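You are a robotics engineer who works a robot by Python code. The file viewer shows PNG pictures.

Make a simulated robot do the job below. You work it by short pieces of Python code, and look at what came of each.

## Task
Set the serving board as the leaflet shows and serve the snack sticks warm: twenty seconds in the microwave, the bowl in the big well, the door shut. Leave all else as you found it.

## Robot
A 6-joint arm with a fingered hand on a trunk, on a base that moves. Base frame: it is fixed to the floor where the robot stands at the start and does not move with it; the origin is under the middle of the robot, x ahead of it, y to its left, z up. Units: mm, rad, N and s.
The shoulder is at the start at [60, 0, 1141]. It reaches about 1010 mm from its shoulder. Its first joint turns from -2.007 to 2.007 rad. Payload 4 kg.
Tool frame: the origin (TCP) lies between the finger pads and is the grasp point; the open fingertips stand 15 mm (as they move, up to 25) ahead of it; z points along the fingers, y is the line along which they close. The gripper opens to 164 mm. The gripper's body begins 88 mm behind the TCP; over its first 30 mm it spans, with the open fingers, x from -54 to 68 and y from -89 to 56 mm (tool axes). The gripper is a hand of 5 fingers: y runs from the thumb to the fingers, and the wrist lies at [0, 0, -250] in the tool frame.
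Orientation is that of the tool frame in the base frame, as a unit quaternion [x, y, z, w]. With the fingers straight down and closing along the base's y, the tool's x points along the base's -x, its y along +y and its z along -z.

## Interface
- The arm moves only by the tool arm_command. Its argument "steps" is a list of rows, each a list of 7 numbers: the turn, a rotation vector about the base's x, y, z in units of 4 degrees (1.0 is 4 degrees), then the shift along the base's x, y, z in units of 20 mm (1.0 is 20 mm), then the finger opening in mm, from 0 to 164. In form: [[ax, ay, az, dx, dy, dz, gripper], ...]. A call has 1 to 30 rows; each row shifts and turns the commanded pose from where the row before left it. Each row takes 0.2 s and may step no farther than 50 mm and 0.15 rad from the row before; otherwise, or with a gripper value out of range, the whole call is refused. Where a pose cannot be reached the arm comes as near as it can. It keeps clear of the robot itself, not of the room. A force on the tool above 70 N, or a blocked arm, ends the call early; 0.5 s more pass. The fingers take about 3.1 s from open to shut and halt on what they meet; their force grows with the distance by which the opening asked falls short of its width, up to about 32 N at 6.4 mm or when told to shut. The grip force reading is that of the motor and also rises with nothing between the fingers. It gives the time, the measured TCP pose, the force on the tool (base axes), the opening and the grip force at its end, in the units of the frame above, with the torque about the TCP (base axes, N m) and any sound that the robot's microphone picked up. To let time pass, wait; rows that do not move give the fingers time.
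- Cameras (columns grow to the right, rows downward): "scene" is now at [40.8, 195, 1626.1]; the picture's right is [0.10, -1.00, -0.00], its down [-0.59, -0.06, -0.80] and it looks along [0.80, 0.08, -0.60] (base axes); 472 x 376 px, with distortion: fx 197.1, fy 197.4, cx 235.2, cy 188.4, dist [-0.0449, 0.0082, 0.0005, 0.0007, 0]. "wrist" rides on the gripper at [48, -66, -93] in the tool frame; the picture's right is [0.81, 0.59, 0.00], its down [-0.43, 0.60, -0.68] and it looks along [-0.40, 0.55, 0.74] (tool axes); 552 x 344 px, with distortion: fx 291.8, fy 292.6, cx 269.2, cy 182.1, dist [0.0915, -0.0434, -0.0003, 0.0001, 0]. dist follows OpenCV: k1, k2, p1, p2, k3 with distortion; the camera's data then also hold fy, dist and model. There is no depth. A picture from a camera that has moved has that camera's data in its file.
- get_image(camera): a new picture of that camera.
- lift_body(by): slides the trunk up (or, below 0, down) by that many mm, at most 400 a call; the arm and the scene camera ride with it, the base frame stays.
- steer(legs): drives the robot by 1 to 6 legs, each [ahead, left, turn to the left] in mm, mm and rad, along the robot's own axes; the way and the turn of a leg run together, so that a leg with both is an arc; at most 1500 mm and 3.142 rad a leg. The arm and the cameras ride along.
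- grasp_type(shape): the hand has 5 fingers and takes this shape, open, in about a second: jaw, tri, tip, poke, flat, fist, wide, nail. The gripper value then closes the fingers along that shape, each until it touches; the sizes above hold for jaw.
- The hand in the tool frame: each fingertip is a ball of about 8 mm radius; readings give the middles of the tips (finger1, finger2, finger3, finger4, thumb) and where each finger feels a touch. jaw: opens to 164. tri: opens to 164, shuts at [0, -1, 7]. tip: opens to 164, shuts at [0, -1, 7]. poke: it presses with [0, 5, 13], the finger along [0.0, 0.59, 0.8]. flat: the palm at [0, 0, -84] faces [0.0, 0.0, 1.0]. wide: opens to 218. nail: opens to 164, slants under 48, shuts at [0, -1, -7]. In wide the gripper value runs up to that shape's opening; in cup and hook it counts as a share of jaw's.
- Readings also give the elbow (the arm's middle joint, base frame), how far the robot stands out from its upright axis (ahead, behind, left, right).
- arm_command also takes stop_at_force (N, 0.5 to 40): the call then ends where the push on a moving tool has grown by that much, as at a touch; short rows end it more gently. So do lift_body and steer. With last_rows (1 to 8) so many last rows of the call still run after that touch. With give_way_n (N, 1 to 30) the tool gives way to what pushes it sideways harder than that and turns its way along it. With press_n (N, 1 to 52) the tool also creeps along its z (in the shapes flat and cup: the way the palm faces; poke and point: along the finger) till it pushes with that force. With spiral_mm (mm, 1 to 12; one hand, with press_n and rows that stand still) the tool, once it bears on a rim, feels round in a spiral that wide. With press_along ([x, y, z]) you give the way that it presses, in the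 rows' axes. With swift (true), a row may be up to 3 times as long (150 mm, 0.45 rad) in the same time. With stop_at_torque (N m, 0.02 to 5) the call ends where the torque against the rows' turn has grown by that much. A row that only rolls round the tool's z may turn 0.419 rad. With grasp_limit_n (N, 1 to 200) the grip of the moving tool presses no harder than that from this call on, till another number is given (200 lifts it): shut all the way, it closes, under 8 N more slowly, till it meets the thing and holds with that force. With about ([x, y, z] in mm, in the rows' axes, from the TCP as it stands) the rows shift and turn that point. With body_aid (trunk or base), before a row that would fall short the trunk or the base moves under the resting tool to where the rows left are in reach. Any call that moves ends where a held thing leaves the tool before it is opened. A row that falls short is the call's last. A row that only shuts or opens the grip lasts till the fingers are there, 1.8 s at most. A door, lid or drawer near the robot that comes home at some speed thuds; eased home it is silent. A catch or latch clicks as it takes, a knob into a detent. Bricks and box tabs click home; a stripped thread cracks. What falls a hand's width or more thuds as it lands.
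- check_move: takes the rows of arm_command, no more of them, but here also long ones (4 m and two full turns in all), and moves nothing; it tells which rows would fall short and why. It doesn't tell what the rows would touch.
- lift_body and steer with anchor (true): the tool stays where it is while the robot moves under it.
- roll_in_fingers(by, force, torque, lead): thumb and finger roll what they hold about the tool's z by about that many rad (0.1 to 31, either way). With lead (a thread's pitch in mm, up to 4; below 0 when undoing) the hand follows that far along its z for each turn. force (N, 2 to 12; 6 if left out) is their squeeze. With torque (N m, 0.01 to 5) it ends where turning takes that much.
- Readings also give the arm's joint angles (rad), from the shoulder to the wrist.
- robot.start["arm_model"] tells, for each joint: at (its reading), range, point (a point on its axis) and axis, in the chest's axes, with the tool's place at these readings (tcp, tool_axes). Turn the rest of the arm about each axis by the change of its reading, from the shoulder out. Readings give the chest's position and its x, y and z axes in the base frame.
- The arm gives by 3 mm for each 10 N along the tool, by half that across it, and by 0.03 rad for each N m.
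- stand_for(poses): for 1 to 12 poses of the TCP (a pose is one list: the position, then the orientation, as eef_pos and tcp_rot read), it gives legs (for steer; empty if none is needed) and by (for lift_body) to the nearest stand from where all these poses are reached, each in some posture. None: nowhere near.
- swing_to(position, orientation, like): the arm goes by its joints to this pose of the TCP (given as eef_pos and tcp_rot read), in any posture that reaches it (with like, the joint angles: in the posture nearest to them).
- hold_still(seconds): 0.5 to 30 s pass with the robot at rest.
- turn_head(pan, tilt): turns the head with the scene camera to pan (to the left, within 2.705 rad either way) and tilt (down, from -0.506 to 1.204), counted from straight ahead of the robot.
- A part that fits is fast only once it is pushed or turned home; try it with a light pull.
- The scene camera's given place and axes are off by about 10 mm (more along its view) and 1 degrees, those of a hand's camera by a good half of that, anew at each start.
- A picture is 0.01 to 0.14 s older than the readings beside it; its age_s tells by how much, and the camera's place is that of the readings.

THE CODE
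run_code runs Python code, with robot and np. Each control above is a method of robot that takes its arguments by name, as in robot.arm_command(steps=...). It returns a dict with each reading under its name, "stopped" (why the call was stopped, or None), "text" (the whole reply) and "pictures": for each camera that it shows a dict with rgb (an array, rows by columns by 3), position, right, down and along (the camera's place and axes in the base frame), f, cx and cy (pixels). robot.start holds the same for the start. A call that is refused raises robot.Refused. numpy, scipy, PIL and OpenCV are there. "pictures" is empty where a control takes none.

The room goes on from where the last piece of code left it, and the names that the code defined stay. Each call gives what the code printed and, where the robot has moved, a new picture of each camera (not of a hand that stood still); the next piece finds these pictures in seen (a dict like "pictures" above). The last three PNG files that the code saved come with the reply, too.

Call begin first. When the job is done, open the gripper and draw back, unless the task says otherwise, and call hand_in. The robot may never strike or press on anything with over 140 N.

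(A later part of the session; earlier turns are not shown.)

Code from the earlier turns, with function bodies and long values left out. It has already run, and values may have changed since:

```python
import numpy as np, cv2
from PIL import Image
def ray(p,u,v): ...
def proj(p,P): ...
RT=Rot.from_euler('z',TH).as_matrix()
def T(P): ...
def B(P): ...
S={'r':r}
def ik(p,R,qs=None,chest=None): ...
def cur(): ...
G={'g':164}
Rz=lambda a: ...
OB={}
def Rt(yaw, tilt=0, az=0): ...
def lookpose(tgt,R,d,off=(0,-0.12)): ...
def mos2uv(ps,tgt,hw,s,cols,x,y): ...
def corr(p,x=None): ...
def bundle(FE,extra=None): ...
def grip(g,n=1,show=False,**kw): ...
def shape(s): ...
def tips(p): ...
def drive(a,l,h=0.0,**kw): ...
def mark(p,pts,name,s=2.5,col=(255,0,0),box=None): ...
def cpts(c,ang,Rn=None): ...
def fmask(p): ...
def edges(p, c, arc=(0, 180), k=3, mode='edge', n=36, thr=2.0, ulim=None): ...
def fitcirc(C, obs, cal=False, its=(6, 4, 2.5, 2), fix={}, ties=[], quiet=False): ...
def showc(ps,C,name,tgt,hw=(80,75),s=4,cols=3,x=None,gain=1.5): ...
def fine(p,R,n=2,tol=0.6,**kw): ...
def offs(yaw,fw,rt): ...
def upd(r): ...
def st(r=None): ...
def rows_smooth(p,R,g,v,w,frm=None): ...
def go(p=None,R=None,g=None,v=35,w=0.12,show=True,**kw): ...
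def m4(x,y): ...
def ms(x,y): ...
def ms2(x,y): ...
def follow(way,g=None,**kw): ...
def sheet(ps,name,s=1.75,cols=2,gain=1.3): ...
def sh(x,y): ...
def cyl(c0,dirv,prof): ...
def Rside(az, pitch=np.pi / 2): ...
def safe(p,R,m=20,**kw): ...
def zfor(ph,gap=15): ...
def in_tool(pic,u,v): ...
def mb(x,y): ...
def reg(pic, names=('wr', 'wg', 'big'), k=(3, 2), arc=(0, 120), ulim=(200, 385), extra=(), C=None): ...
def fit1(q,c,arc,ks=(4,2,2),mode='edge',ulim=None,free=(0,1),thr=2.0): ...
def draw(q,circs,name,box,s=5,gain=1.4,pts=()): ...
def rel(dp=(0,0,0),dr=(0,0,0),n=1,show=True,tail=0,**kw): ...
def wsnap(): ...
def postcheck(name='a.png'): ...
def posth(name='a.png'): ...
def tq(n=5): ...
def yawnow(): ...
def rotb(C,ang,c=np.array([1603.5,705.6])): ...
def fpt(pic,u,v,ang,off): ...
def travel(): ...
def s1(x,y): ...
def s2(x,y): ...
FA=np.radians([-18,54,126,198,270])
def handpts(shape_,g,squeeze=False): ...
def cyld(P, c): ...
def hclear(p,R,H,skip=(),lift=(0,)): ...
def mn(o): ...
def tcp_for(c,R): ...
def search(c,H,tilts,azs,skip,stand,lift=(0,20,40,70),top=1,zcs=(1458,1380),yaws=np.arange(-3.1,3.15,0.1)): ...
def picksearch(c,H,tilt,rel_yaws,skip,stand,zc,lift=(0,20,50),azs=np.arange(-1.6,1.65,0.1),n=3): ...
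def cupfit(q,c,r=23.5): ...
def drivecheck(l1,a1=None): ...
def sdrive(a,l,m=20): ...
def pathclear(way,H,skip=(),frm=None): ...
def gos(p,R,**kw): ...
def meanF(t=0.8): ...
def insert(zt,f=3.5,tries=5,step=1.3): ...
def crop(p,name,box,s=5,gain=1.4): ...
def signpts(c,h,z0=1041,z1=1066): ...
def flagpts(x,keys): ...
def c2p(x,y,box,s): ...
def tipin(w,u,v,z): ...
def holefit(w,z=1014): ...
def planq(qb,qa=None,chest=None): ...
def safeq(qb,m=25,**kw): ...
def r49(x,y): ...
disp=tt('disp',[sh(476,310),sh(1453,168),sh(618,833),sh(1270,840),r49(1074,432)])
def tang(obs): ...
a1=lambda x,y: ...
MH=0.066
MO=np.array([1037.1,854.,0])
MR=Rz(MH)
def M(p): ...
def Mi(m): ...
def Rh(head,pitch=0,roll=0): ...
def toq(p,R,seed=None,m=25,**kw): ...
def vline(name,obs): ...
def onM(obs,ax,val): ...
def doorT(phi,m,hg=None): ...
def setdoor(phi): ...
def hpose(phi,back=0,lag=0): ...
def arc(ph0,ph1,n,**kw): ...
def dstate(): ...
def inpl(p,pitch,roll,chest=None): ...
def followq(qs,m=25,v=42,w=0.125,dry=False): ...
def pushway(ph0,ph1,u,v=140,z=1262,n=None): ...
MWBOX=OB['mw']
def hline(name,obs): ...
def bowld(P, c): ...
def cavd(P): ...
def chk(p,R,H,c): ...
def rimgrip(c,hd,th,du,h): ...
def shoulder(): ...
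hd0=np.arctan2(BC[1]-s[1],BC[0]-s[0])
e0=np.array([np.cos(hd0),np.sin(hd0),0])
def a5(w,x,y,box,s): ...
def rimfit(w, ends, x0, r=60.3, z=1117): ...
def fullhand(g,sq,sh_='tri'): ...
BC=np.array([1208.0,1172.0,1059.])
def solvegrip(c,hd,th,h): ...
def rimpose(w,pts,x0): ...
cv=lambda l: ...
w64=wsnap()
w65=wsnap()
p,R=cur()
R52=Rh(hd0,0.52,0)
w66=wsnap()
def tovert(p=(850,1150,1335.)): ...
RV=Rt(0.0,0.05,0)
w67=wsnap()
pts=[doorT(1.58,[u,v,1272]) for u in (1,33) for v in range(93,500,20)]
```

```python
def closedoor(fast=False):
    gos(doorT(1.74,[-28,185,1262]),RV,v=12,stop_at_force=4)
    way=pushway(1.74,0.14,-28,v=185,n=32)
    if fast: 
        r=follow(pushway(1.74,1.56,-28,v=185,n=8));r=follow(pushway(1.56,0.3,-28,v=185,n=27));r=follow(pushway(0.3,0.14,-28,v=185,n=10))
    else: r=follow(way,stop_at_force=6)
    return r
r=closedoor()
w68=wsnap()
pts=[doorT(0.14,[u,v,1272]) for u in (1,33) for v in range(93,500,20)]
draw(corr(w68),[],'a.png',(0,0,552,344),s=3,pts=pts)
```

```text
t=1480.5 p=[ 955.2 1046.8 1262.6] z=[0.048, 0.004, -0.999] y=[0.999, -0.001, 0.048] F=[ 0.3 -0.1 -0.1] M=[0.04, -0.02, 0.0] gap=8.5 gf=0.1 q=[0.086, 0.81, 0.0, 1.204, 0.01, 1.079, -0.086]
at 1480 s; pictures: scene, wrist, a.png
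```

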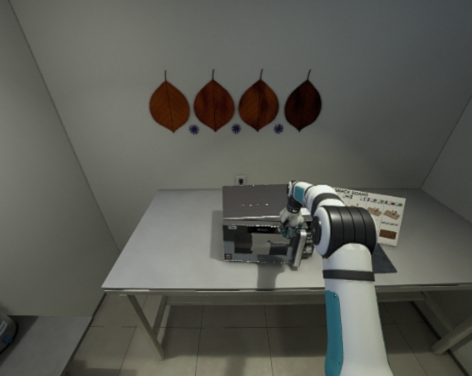

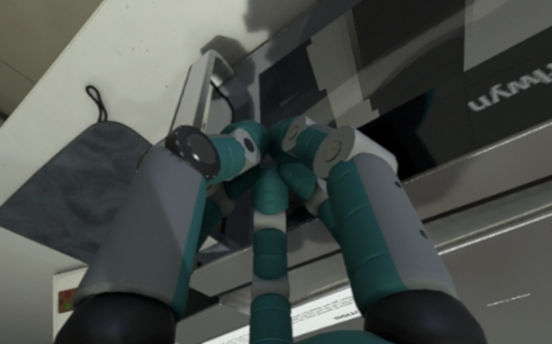

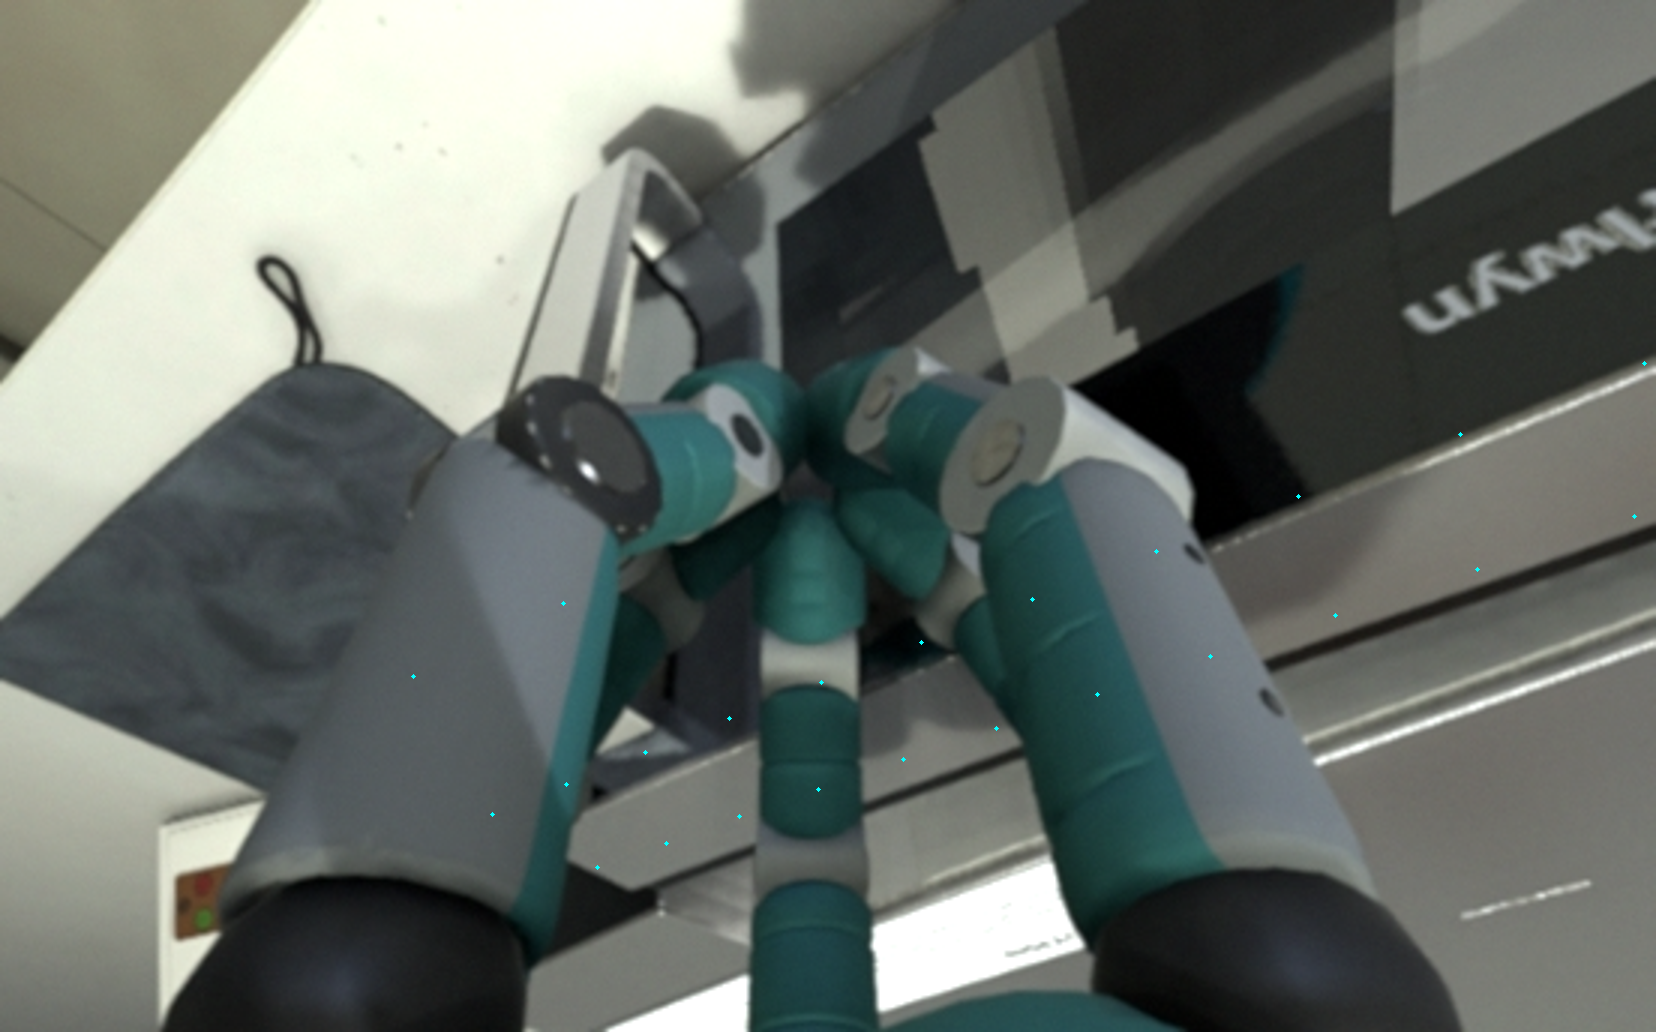

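```python
r=follow(pushway(0.14,-0.035,-28,v=185,n=26),stop_at_force=6)
print(M(cur()[0]),meanF(0.6))
p,R=cur()
gos(p+[-25,0,0],R,v=8);gos(p+[-35,-30,60],R,v=15)
w69=wsnap()
pts=[doorT(0.0,[u,v,1272]) for u in (1,33) for v in range(93,500,20)]
draw(corr(w69),[],'a.png',(0,0,552,344),s=3,pts=pts)
```

```text
!! 1485.5 heard: click
   !! 1485.5 stopped in row 23: the force on the tool changed by as much as was asked; the commanded pose now lies on the row's line, as far along as the tool got
t=1485.5 p=[ 992.8 1035.9 1263.8] z=[0.055, 0.007, -0.998] y=[0.998, 0.002, 0.055] F=[-3.6  0.7  0.9] M=[0.03, -0.05, 0.09] gap=7.8 gf=0.0 q=[0.096, 0.942, 0.0, 0.97, 0.012, 1.173, -0.098]
   >> touch: [-, [18.7, 30.9, -8.8], -, -, -]
[ -32.2  184.5 1263.8] [-4.5  0.6  0.9]
at 1490 s; pictures: scene, wrist, a.png
```

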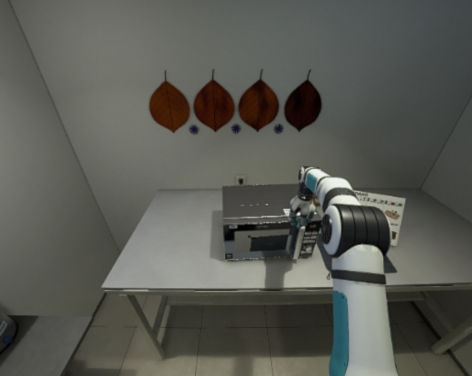

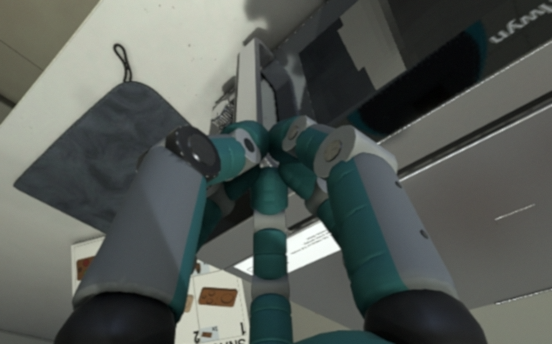

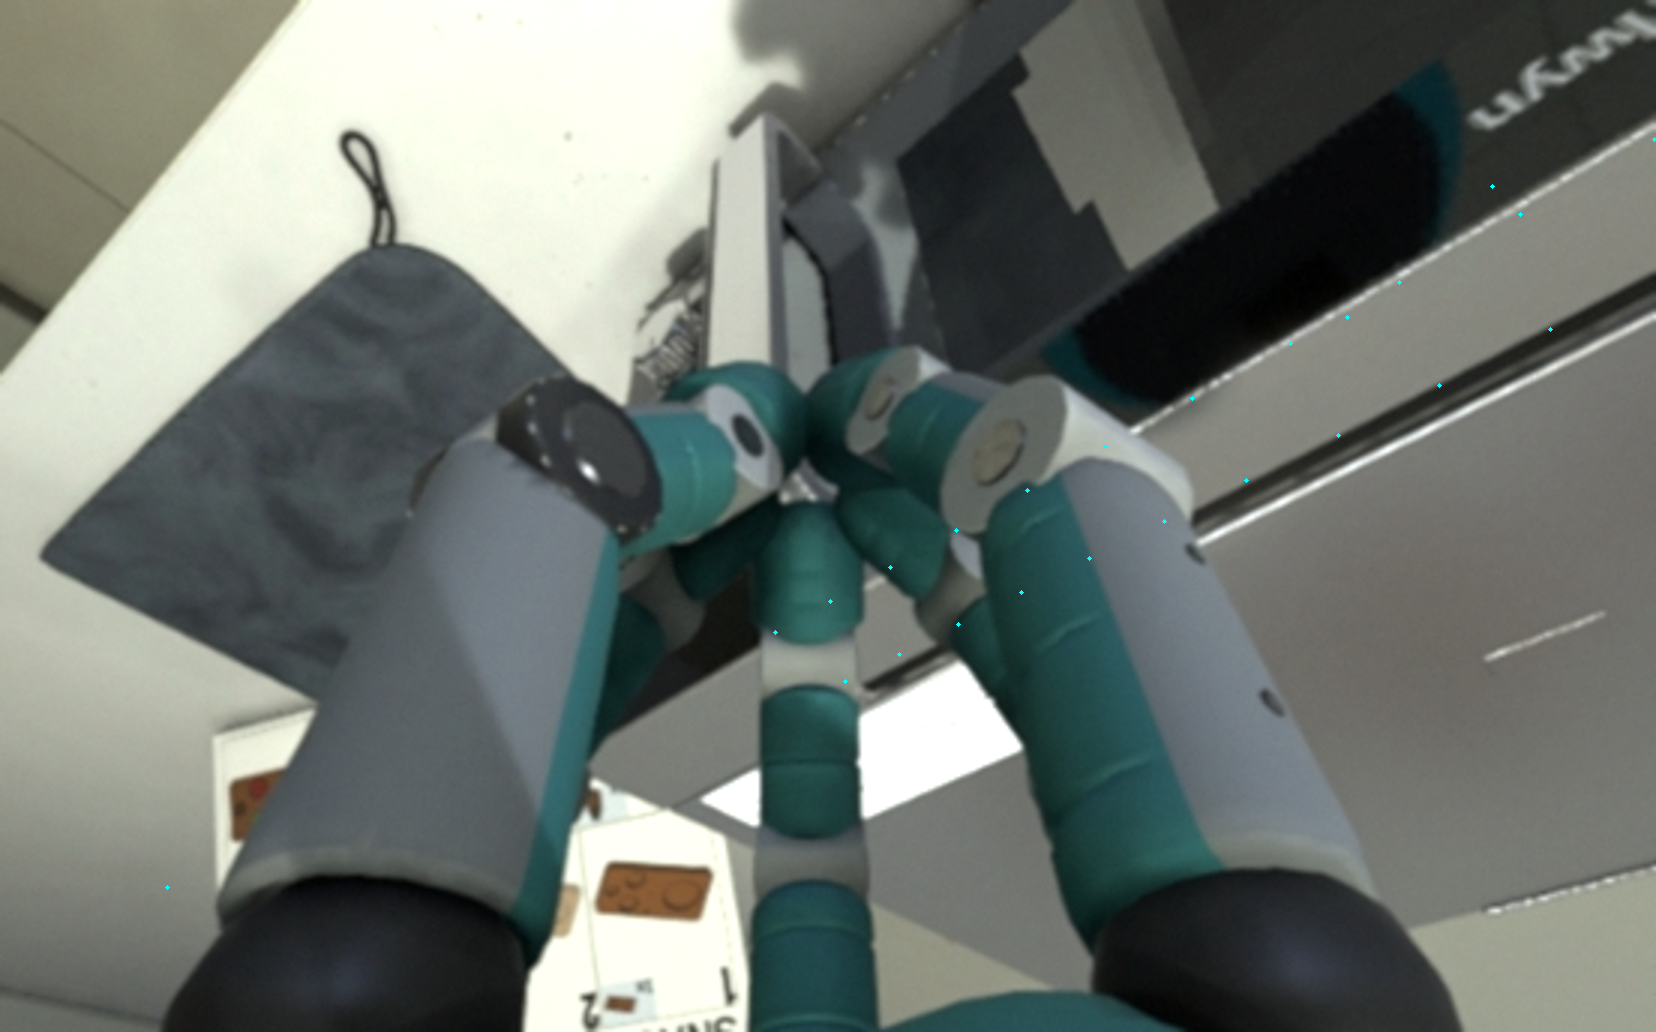

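```python
setdoor(0)
safe([860,1000,1300],RV,v=20,show=False)
sdrive(130,940)
p0=cur()[0];print(p0)
qs=[inpl(np.array([820,900,1260.]),1.1,0)[0],inpl(np.array([880,905,1200.]),0.6,0)[0]]
followq(qs)
shape('poke');print(S['r']['text'])
w70=wsnap();sheet([w70],'a.png',s=3,cols=1,gain=1.5)
```

```text
base (array([128.4, 943.2]), 0.005) None 2.1
[ 772.   845.4 1300.8]
t=1497.0 p=[ 881.2  906.6 1200.6] z=[0.823, -0.044, -0.567] y=[0.566, -0.026, 0.824] F=[-0.3  0.  -0.2] M=[0.0, 0.02, 0.05] gap=8.1 gf=0.0 q=[0.058, 0.709, 0.0, 1.941, -0.002, -0.478, 0.002]
clock: 1498.6
eef_pos: [1107.2, 610.3, 1200.2]
tcp_rot: [0.724, 0.509, 0.266, 0.382]
wrist_force: [-0.4, -0.7, 0.1]
ft_torque: [0.0, -0.01, -0.02]
finger_gap: 0.4
grip_force: 0.0
shape: poke
fingertips: [[24.1, -7.6, -30.6], [13.6, 20.1, -28.2], [-15.7, 19.8, -27.9], [-24.8, -6.7, -29.6], [0.0, 4.0, 3.9]]
joint angles: [0.058, 0.709, 0.0, 1.941, 0.0, -0.478, 0.0]
elbow: [701.7, 758.5, 1680.7]
trunk travel left (down, up): [-965.0, 25.0]
robot x, y, heading: [397.9, 864.7, -0.289]
stands out: [769.0, 351.0, 308.0, 314.0]
chest position: [401.6, 863.0, 1437.9]
chest axes: [[0.9581, -0.2865, -0.0018], [0.2865, 0.9581, -0.0007], [0.0019, 0.0002, 1.0]]
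head pan, tilt: [-0.002, 0.552]
at 1499 s; pictures: scene, wrist, a.png
```

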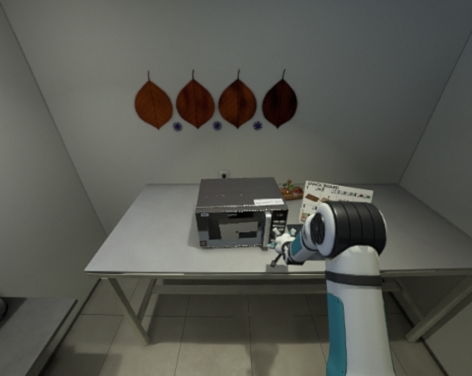

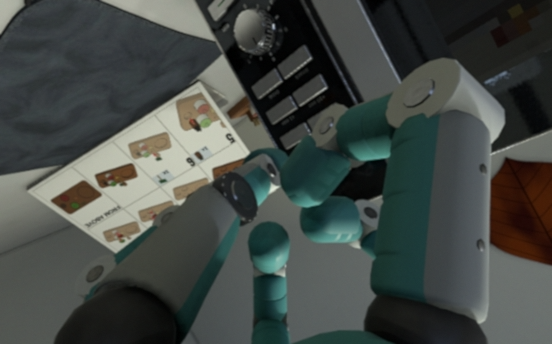

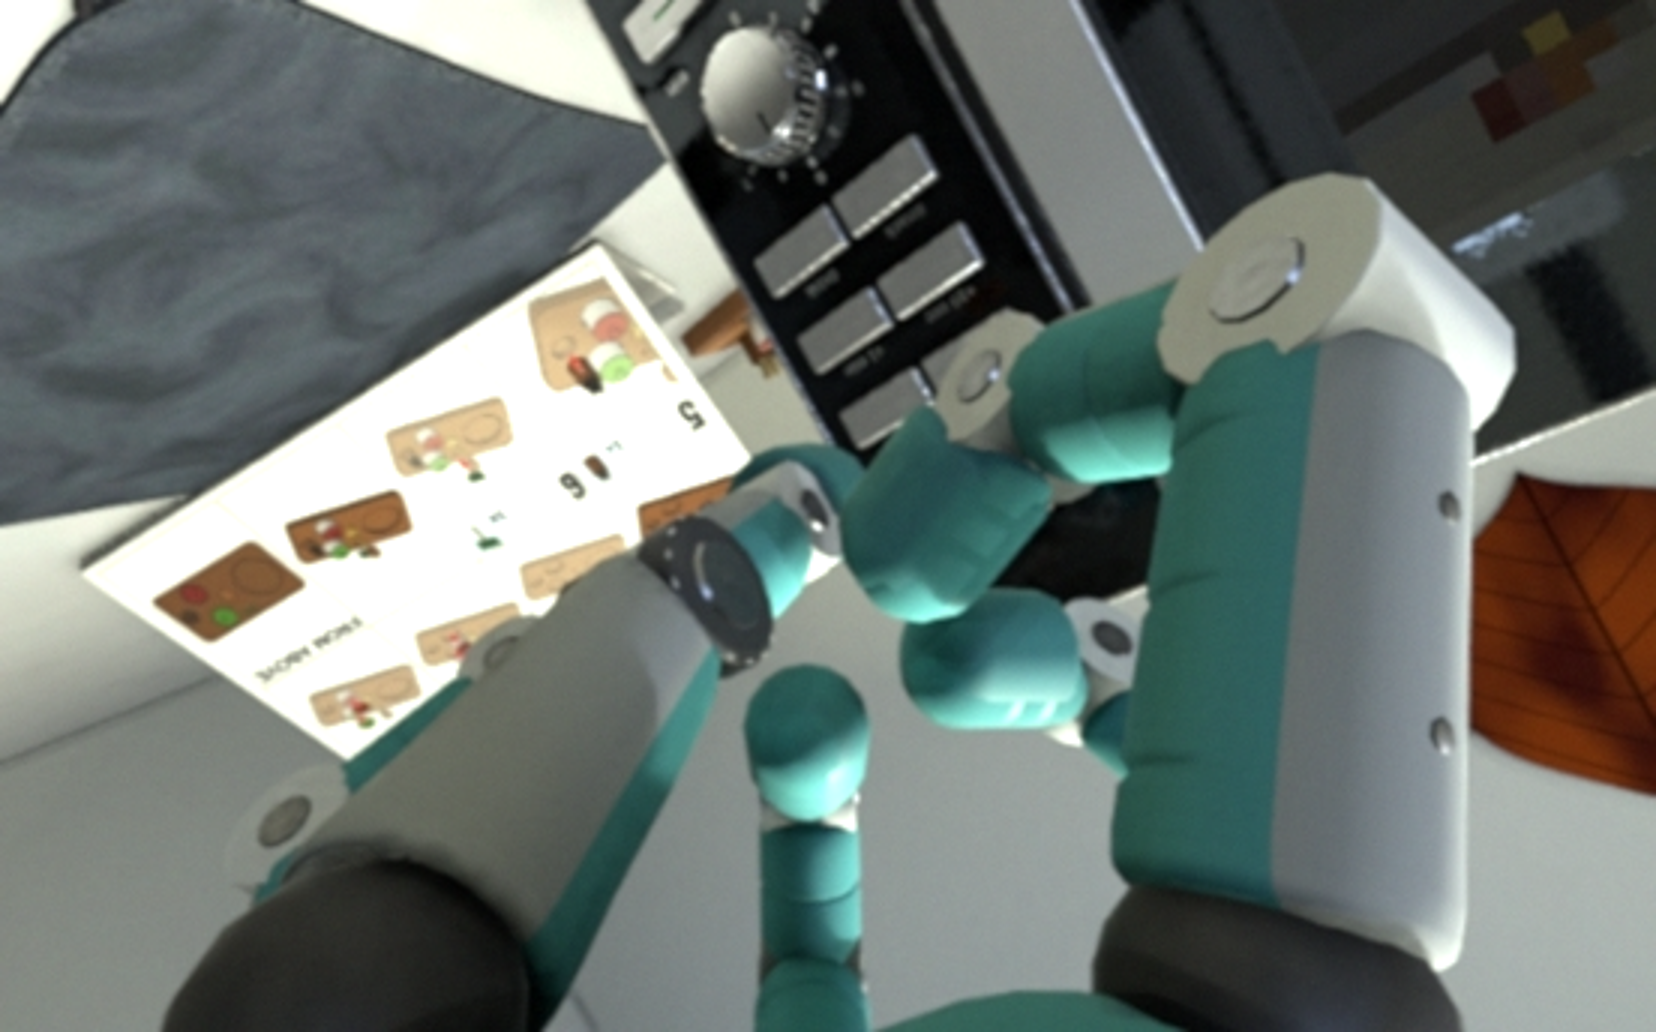

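```python
def joint(x,y,ang,side):
    q=corr(w70);o,d=ray(q,x/3-.33,y/3-.33);o=w70['tR'].T@(T(o)-w70['tp']);d=w70['tR'].T@RT.T@d
    e=np.array([np.cos(ang),np.sin(ang),0]);n=np.array([-e[1],e[0],0]);P=o+d*(side-o@n)/(d@n);return np.array([P@e,P[2]])
print(joint(982,375,-0.314,-8),joint(1258,278,-0.314,-10),joint(712,590,-np.pi/2,10),joint(812,505,-np.pi/2,8))
def pokepts():
    H=handpts('jaw',8);H=[list(h) for h in H if h[4]>=5]
    for i,an in enumerate(FA):
        e=np.array([np.cos(an),np.sin(an),0]);Z=np.array([0,0,1.])
        ch=[(45,-88),(69,-45),(45,-22),(25,-29)] if i<4 else [(45,-88),(33,-39),(9,-12),(-4,4)]
        P=[e*r+Z*z for r,z in ch]
        for (a,b),(r0,r1) in zip(zip(P,P[1:]),((11,11),(11,10),(10,8))):
            for t in np.linspace(0,1,5): H.append([*(a+(b-a)*t),r0+(r1-r0)*t,i if not(i==4 and r1==8) else 8])
    H+=[[0,0,z,r,7] for z,r in ((-135,38),(-160,38),(-190,42),(-220,50),(-250,55))]
    return np.array(H)
HK=pokepts();BALL=np.array([0,4,4.])
def paneld(P):
    m=(P-MO)@MR
    def bx(c,h): d=np.abs(m-c)-h;return np.linalg.norm(np.maximum(d,0),axis=1)+np.minimum(d.max(1),0)
    r=np.hypot(m[:,1]-41,m[:,2]-1083)-18;uu=-20-m[:,0]
    return dict(body=bx([190,251,1138],[190,251,135]),handle=bx([-19,114,1142],[19,14,120]),dial=np.where((r>0)&(uu>0),np.hypot(r,uu),np.maximum(r,uu)),table=P[:,2]-993)
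def keypose(m,yaw,pit,roll,back=0):
    R=Rh(MH+yaw,pit,roll);return Mi([m[0]-8-back,m[1],m[2]])-R@BALL,R
def keyclear(m,yaw,pit,roll):
    p,R=keypose(m,yaw,pit,roll,-3);H=HK[HK[:,4]!=8];P=p+H[:,:3]@R.T
    return {k:round(float((d-H[:,3]).min()),1) for k,d in paneld(P).items()}
K10=np.array([0.6,55,1155.]);KST=np.array([0.4,21,1041.3])
for nm,m in (('10',K10),('start',KST)):
    res=[]
    for yaw in np.arange(0,0.65,0.1):
        for pit in np.arange(-0.1,0.65,0.1):
            for roll in np.arange(-2.8,2.81,0.2):
                c=keyclear(m,yaw,pit,roll);res.append((min(c.values()),round(yaw,1),round(pit,1),round(roll,1),c))
    res.sort(key=lambda x:-x[0]);print(nm);[print('  ',x) for x in res[:8]]
```

```text
[ 45.5 -20.4] [ 71.8 -42.7] [ 29.4 -41.8] [ 8.3 -7.7]
10
   (12.5, np.float64(0.2), np.float64(0.0), np.float64(-1.6), {'body': 12.7, 'handle': 12.5, 'dial': 16.4, 'table': 86.1})
   (11.5, np.float64(0.2), np.float64(0.0), np.float64(-1.8), {'body': 12.4, 'handle': 11.5, 'dial': 14.1, 'table': 92.8})
   (11.2, np.float64(0.2), np.float64(0.1), np.float64(-1.4), {'body': 11.2, 'handle': 11.4, 'dial': 13.3, 'table': 87.3})
   (10.8, np.float64(0.2), np.float64(-0.1), np.float64(-1.6), {'body': 10.8, 'handle': 12.4, 'dial': 13.3, 'table': 81.6})
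   (10.7, np.float64(0.2), np.float64(0.1), np.float64(-1.6), {'body': 10.7, 'handle': 12.2, 'dial': 19.9, 'table': 91.4})
   (10.5, np.float64(0.2), np.float64(0.1), np.float64(-1.8), {'body': 10.5, 'handle': 12.2, 'dial': 18.1, 'table': 98.0})
   (9.4, np.float64(0.3), np.float64(0.0), np.float64(-1.6), {'body': 9.4, 'handle': 17.3, 'dial': 15.4, 'table': 86.1})
   (9.0, np.float64(0.2), np.float64(0.0), np.float64(-1.4), {'body': 12.6, 'handle': 12.8, 'dial': 9.0, 'table': 82.0})
start
   (-1.1, np.float64(0.5), np.float64(0.4), np.float64(2.8), {'body': 1.3, 'handle': 37.0, 'dial': 1.4, 'table': -1.1})
   (-1.1, np.float64(0.6), np.float64(0.4), np.float64(2.8), {'body': 0.4, 'handle': 42.9, 'dial': 3.7, 'table': -1.1})
   (-1.1, np.float64(0.6), np.float64(0.5), np.float64(2.8), {'body': -1.1, 'handle': 37.9, 'dial': 0.5, 'table': 6.0})
   (-1.2, np.float64(0.4), np.float64(0.4), np.float64(2.8), {'body': 2.1, 'handle': 31.4, 'dial': -1.2, 'table': -1.1})
   (-1.3, np.float64(0.2), np.float64(0.4), np.float64(1.8), {'body': -0.9, 'handle': 18.9, 'dial': -1.3, 'table': 2.8})
   (-1.4, np.float64(0.5), np.float64(0.4), np.float64(-2.0), {'body': -1.0, 'handle': 55.7, 'dial': -1.4, 'table': 2.6})
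   (-1.4, np.float64(0.6), np.float64(0.4), np.float64(-2.0), {'body': -1.4, 'handle': 60.5, 'dial': -1.0, 'table': 2.6})
   (-1.8, np.float64(0.3), np.float64(0.4), np.float64(1.8), {'body': -1.8, 'handle': 25.4, 'dial': 1.7, 'table': 2.8})
at 1499 s; pictures: none, as the robot has not moved
```

```python
shape('tri');grip(20,3);print(S['r']['fingertips'])
HK=fullhand(20,False);BALL=np.array(S['r']['fingertips'][0])
tipm=(HK[:,4]==0)&(np.linalg.norm(HK[:,:3]-BALL,axis=1)<10);HK[tipm,4]=8
K10=np.array([0.6,58,1155.]);KST=np.array([0.4,23,1041.3])
for nm,m in (('10',K10),('start',KST)):
    res=[]
    for yaw in (-0.5,-0.4,-0.3):
        for pit in np.arange(0,0.65,0.1):
            for roll in np.arange(-1,1.01,0.1):
                c=keyclear(m,yaw,pit,roll);c['body']+=10;res.append((min(c.values()),round(yaw,1),round(pit,1),round(roll,1),c))
    res.sort(key=lambda x:-x[0]);print(nm);[print('  ',x) for x in res[:5]]
    for yaw,pit,roll in ((-0.4,0.2,0.0),(-0.4,0.2,0.2),(-0.4,0.2,-0.2),(-0.4,0.3,0)):
        p,R=keypose(m,yaw,pit,roll);q,e=ik(p,R,[0,0.9,0,1.7,0.3,-0.8,0]);print(yaw,pit,roll,keyclear(m,yaw,pit,roll),p,np.round(q,2),round(e),MR.T@R@np.array([0.67,-0.22,0.71]))
```

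```text
[[113.0, -37.4, -10.7], [11.2, 14.2, 5.6], [-9.3, 14.2, 5.4], [-112.6, -36.9, -11.0], [0.2, -17.5, 6.3]]
10
   (17.9, -0.5, np.float64(0.2), np.float64(-0.6), {'body': 17.9, 'handle': 36.4, 'dial': 45.8, 'table': 29.4})
   (17.9, -0.5, np.float64(0.4), np.float64(-0.7), {'body': 17.9, 'handle': 36.2, 'dial': 47.4, 'table': 20.4})
   (17.8, -0.5, np.float64(0.0), np.float64(-0.5), {'body': 17.8, 'handle': 36.6, 'dial': 43.6, 'table': 46.1})
   (17.8, -0.5, np.float64(0.0), np.float64(-0.4), {'body': 17.8, 'handle': 36.7, 'dial': 45.4, 'table': 66.5})
   (17.8, -0.5, np.float64(0.0), np.float64(-0.3), {'body': 17.8, 'handle': 36.7, 'dial': 46.9, 'table': 87.3})
-0.4 0.2 0.0 {'body': 6.4, 'handle': 37.6, 'dial': 51.4, 'table': 123.3} [1005.8  798.8 1189.5] [ 0.1  1.1  0.   1.4  0.3 -0.8 -0.2] 0 [ 0.9  0.4 -0.4]
-0.4 0.2 0.2 {'body': 5.8, 'handle': 37.0, 'dial': 53.0, 'table': 135.2} [1013.   806.5 1210.8] [ 0.1  1.1  0.   1.4  0.3 -0.8 -0.4] 0 [ 0.8  0.3 -0.5]
-0.4 0.2 -0.2 {'body': 6.9, 'handle': 37.9, 'dial': 49.7, 'table': 110.6} [ 999.7  795.4 1166.8] [ 0.1  1.2  0.   1.4  0.3 -0.8  0.1] 0 [ 0.9  0.4 -0.2]
-0.4 0.3 0 {'body': 5.9, 'handle': 37.8, 'dial': 52.1, 'table': 134.1} [1008.9  797.7 1187.6] [ 0.1  1.1  0.   1.4  0.3 -0.7 -0.2] 0 [ 0.8  0.4 -0.4]
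start
   (15.5, -0.3, np.float64(0.3), np.float64(-0.0), {'body': 15.6, 'handle': 73.8, 'dial': 15.5, 'table': 20.4})
   (15.4, -0.3, np.float64(0.4), np.float64(-0.1), {'body': 15.4, 'handle': 74.2, 'dial': 15.8, 'table': 20.2})
   (15.2, -0.4, np.float64(0.3), np.float64(-0.1), {'body': 16.4, 'handle': 73.0, 'dial': 15.6, 'table': 15.2})
   (15.2, -0.3, np.float64(0.3), np.float64(-0.1), {'body': 15.9, 'handle': 74.0, 'dial': 16.6, 'table': 15.2})
   (15.0, -0.3, np.float64(0.2), np.float64(0.1), {'body': 15.8, 'handle': 73.3, 'dial': 15.0, 'table': 15.4})
-0.4 0.2 0.0 {'body': 6.6, 'handle': 72.6, 'dial': 15.3, 'table': 9.6} [1007.9  763.8 1075.8] [ 0.2  1.4  0.   1.2  0.2 -0.8 -0.1] 0 [ 0.9  0.4 -0.4]
-0.4 0.2 0.2 {'body': 6.0, 'handle': 72.0, 'dial': 12.1, 'table': 21.5} [1015.1  771.6 1097.1] [ 0.2  1.4  0.   1.2  0.2 -0.8 -0.3] 0 [ 0.8  0.3 -0.5]
-0.4 0.2 -0.2 {'body': 7.1, 'handle': 72.9, 'dial': 17.6, 'table': -3.1} [1001.8  760.4 1053.1] [ 0.2  1.5  0.   1.2  0.2 -0.9  0.1] 0 [ 0.9  0.4 -0.2]
-0.4 0.3 0 {'body': 6.1, 'handle': 72.8, 'dial': 14.3, 'table': 20.4} [1011.1  762.7 1073.9] [ 0.2  1.4  0.   1.2  0.2 -0.7 -0.1] 0 [ 0.8  0.4 -0.4]
at 1504 s; pictures: scene, wrist
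```

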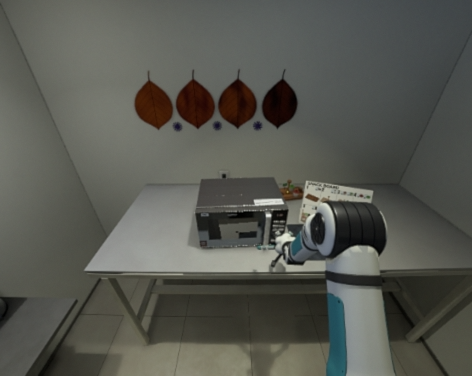

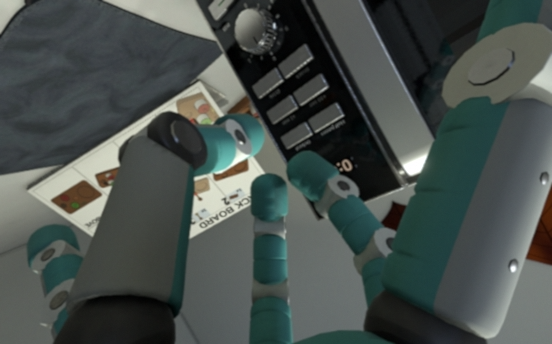

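```python
KA=(-0.4,0.3,0.0)
UU=MR[:,0]
def ballpos(): 
    p,R=cur();return M(p+R@np.array(S['r']['fingertips'][0]))
def press(m,f=4,depth=8):
    gos(*keypose(m,*KA,back=7),v=6,stop_at_force=3);print('before',ballpos())
    n=int(np.ceil((7+depth)/1.5));row=list(map(float,np.r_[0,0,0,B(UU*1.5)/20,G['g']]));bk=list(map(float,np.r_[0,0,0,B(-UU*7)/20,G['g']]))
    r=upd(robot.arm_command(steps=[row]*n+[bk]*2,stop_at_force=f,last_rows=2));print('after',ballpos());return r
VIEW=cur()
OB['mw']=MWBOX
safe(*keypose(K10,*KA,back=50),v=15,m=10)
press(K10)
safe(*keypose(K10,*KA,back=50),v=12,m=-5,show=False)
pv=Mi([-110,40,1215]);Rv=Rh(-0.1,0.55,0.3)
safe(pv,Rv,v=15,m=10)
w71=wsnap();sheet([w71],'a.png',s=3,cols=1,gain=1.5)
```

```text
t=1506.9 p=[ 959.9  794.2 1186.2] z=[0.903, -0.31, -0.296] y=[0.28, -0.097, 0.955] F=[-0.3 -0.5 -0.3] M=[0.01, -0.02, -0.03] gap=20.5 gf=0.0 q=[0.136, 0.991, 0.0, 1.646, 0.274, -0.778, -0.136]
before [ -13.5   59.5 1156.3]
   !! 1512.2 a touch in row 9; it went on from row 11
   !! 1512.2 heard: click
after [ -18.4   58.  1159.2]
t=1516.6 p=[ 924.9  884.5 1211.7] z=[0.846, -0.086, -0.526] y=[0.53, 0.243, 0.812] F=[-0.1  0.1  0.2] M=[-0.02, -0.01, 0.03] gap=20.5 gf=0.1 q=[0.077, 0.764, 0.0, 1.81, 0.052, -0.452, -0.333]
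at 1517 s; pictures: scene, wrist, a.png
```

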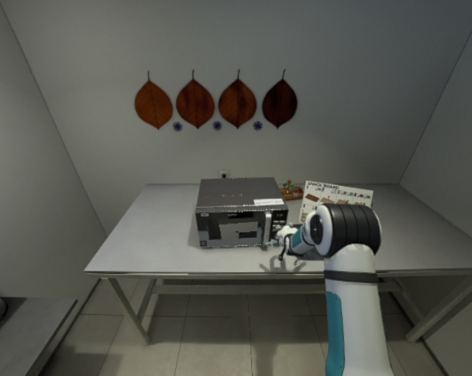

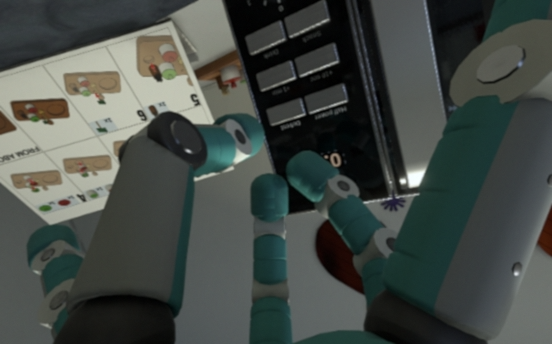

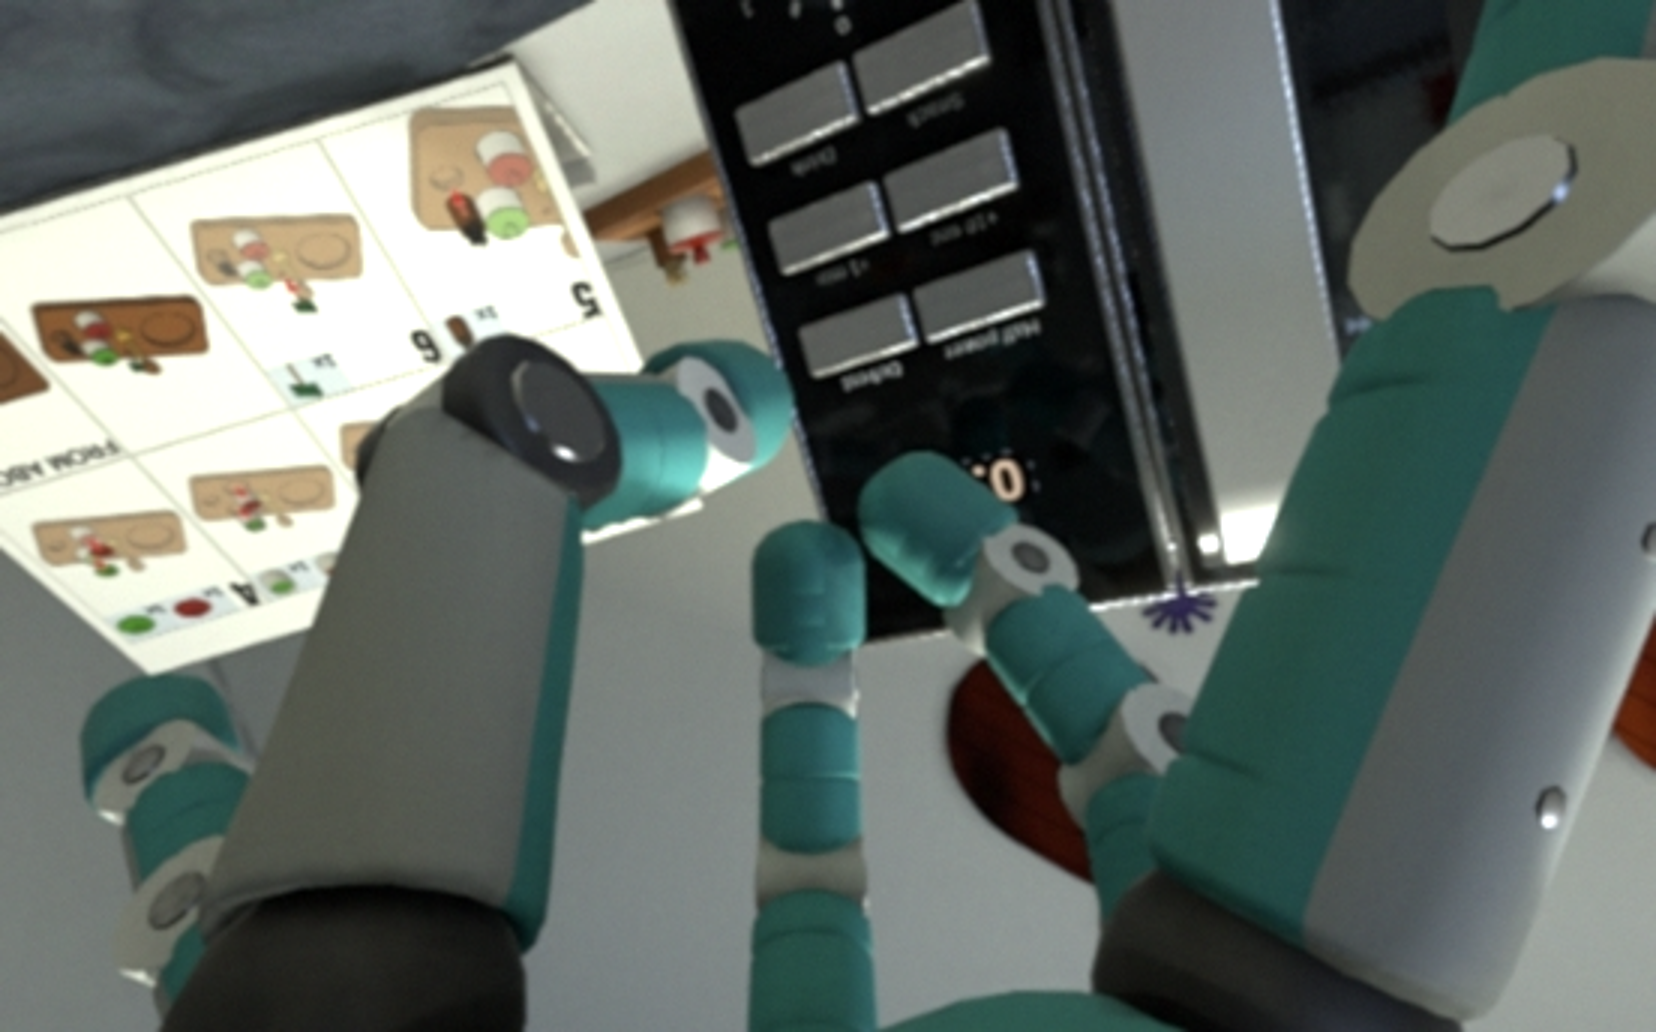

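```python
pv=Mi([-110,40,1262])
safe(pv,Rv,v=15,m=10,show=False)
def showdisp(name='a.png'):
    w=wsnap();u,v=np.round(proj(corr(w),B(disp))[0]).astype(int)
    Image.fromarray(w['rgb']).crop((u-70,v-50,u+70,v+50)).rotate(180).resize((840,600),Image.BICUBIC).save(name);return w
showdisp();
```

```text
at 1518 s; pictures: scene, wrist, a.png
```

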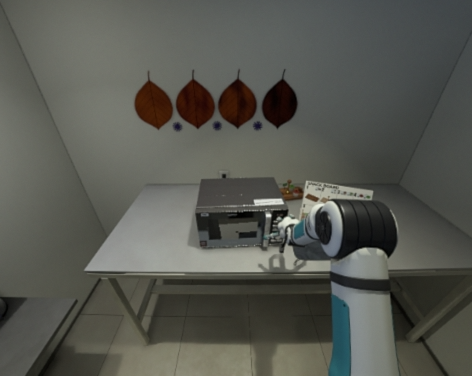

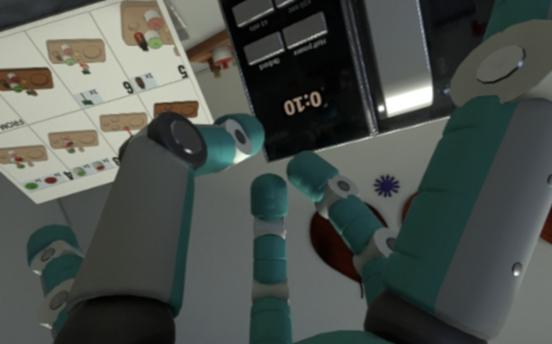

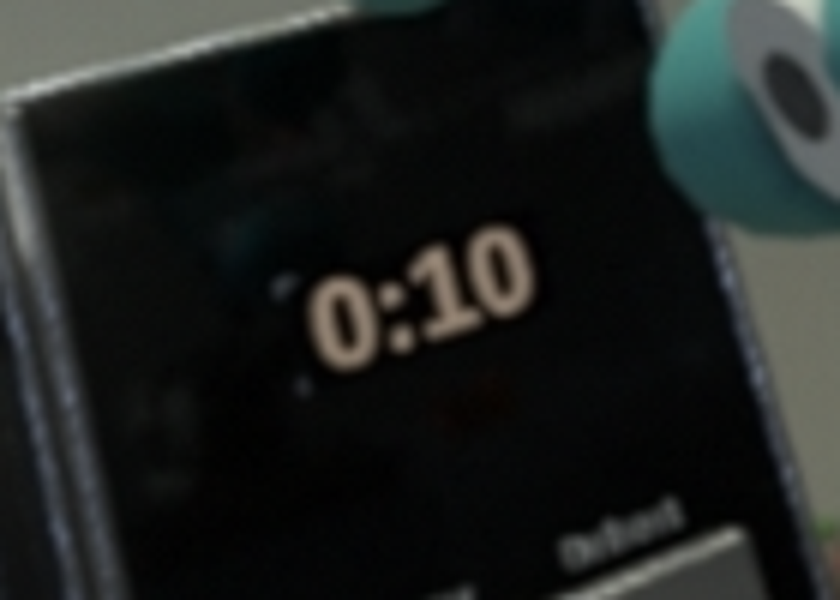

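```python
safe(*keypose(K10,*KA,back=50),v=15,m=10,show=False)
press(K10)
safe(*keypose(K10,*KA,back=50),v=12,m=-5,show=False)
safe(pv,Rv,v=15,m=10,show=False)
showdisp();
# plan the later placing of the bowl
BW=np.array([1582.3,792.8,1000.])
for g in (114,134):
    H=handpts('jaw',g);print(g);search([*BW[:2],1044],H,(0,),(0,),('tray',),(822,680),top=5,zcs=(1440,),lift=(0,20,40,70,100))
```

```text
before [ -15.4   59.7 1156.2]
   !! 1526.8 a touch in row 9; it went on from row 11
   !! 1526.8 heard: click
after [ -17.    59.  1154.2]
114
0 0 [(10.9, -2.8, 'flag', 0), (10.5, -0.3, 'post', 2), (9.1, 1.0, 'flag', 3), (8.4, -1.5, 'flag', 1), (-0.1, 2.8, 'post', 6)] [(0, 0.83, 0.99, 135)]
134
0 0 [(9.4, -0.3, 'flag', 2), (8.4, -2.8, 'flag', 0), (6.6, -1.6, 'post', 1), (6.3, 1.0, 'flag', 3), (2.0, -1.0, 'post', 2)] [(0, 0.83, 0.99, 135)]
at 1531 s; pictures: scene, wrist, a.png
```

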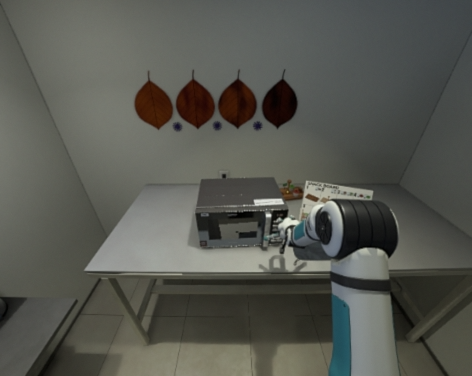

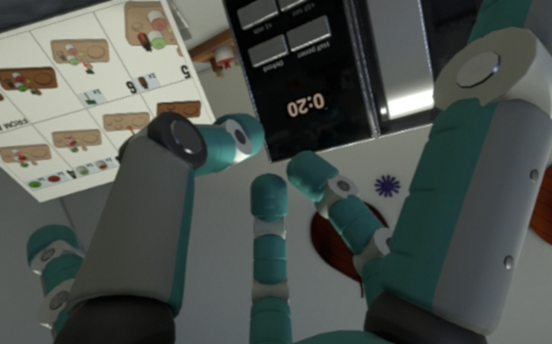

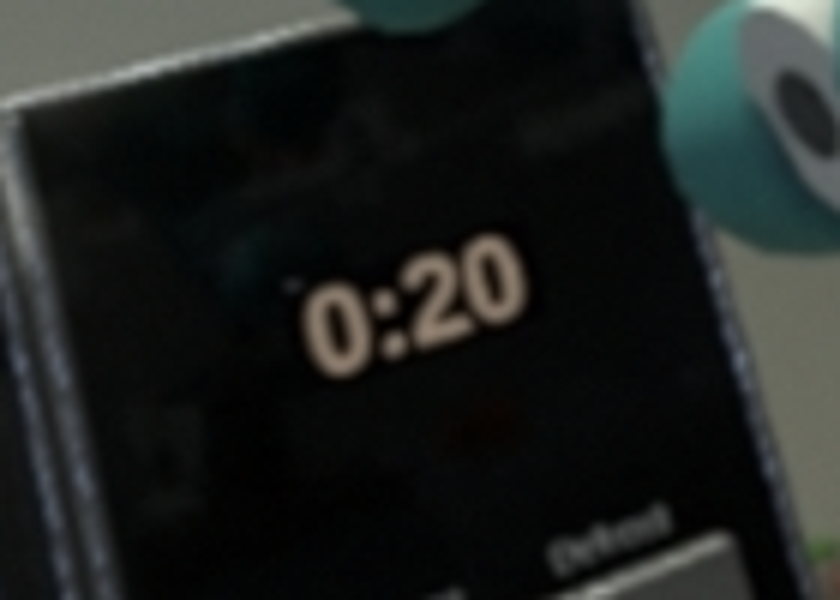

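```python
safe(*keypose(K10,*KA,back=60),v=15,m=10,show=False)
safe(*keypose(KST,*KA,back=45),v=12,m=5,show=True)
r=press(KST);tS=r['clock']
safe(*keypose(KST,*KA,back=50),v=15,m=-5,show=False)
safe(*keypose(K10,*KA,back=60),v=30,m=5,show=False)
safe(pv,Rv,v=30,m=10,show=False)
showdisp();print(tS,S['r']['clock'])
```

```text
t=1537.3 p=[ 964.1  760.6 1075.4] z=[0.904, -0.315, -0.29] y=[0.273, -0.096, 0.957] F=[ 0.3  1.  -0.2] M=[-0.01, -0.02, -0.03] gap=20.5 gf=0.1 q=[0.192, 1.286, 0.0, 1.417, 0.188, -0.846, -0.08]
before [ -14.2   23.6 1041.3]
   !! 1542.3 a touch in row 9; it went on from row 11
   !! 1542.3 heard: click
after [ -16.9   22.7 1039.8]
1542.3 1548.3
at 1549 s; pictures: scene, wrist, a.png
```

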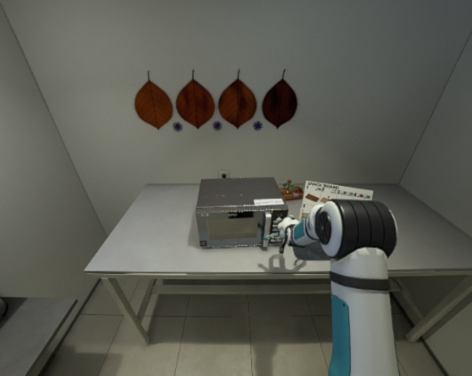

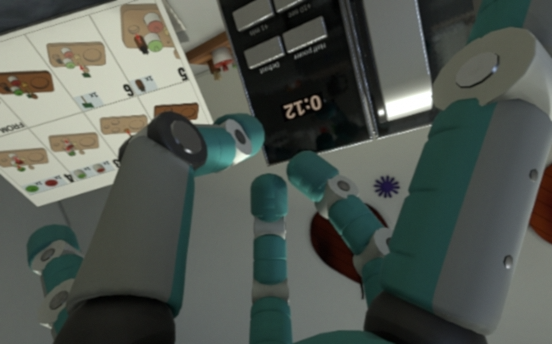

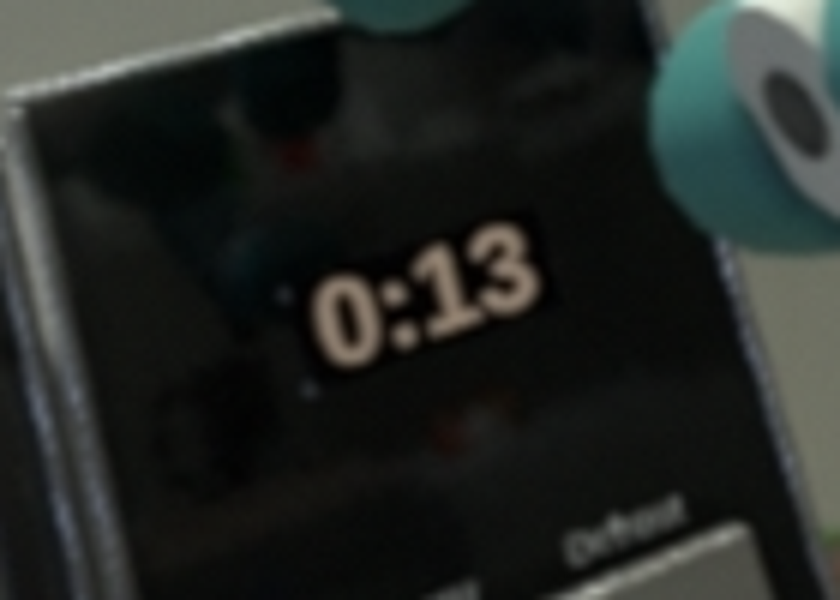

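```python
grip(56,1)
toq([900,810,1355],Rh(MH,0,-np.pi/2),[0.2,0.7,0,1.7,-0.3,-0.9,1.7])
upd(robot.lift_body(by=-192))
sdrive(107,1099)
HM=np.array([-23.,113,1165])
safe(*hpose(0,45),v=15,m=5)
w72=wsnap();q=corr(w72)
pts=[Mi([u,v,z]) for u,v in ((-37.5,100),(-37.5,128),(-28.5,128)) for z in range(1080,1250,10)]
draw(q,[],'a.png',(100,0,450,300),s=3.5,pts=pts);print(S['r']['clock'])
```

```text
t=1557.2 p=[ 899.8  806.8 1354.2] z=[0.997, 0.074, -0.0] y=[0.074, -0.997, -0.001] F=[-0.7  0.8  0.5] M=[-0.03, 0.0, -0.02] gap=55.4 gf=0.1 q=[0.328, 0.679, 0.0, 1.95, -0.445, -1.103, 1.785]
base (array([ 112.5, 1099.7]), -0.001) None 2.0
t=1564.6 p=[ 963.4  960.8 1163.7] z=[0.998, 0.063, -0.0] y=[0.063, -0.998, 0.0] F=[ 0.2 -0.  -0.2] M=[0.01, 0.04, 0.03] gap=55.4 gf=0.0 q=[0.274, 0.813, 0.0, 1.667, -0.421, -0.956, 1.824]
1564.6
at 1565 s; pictures: scene, wrist, a.png
```

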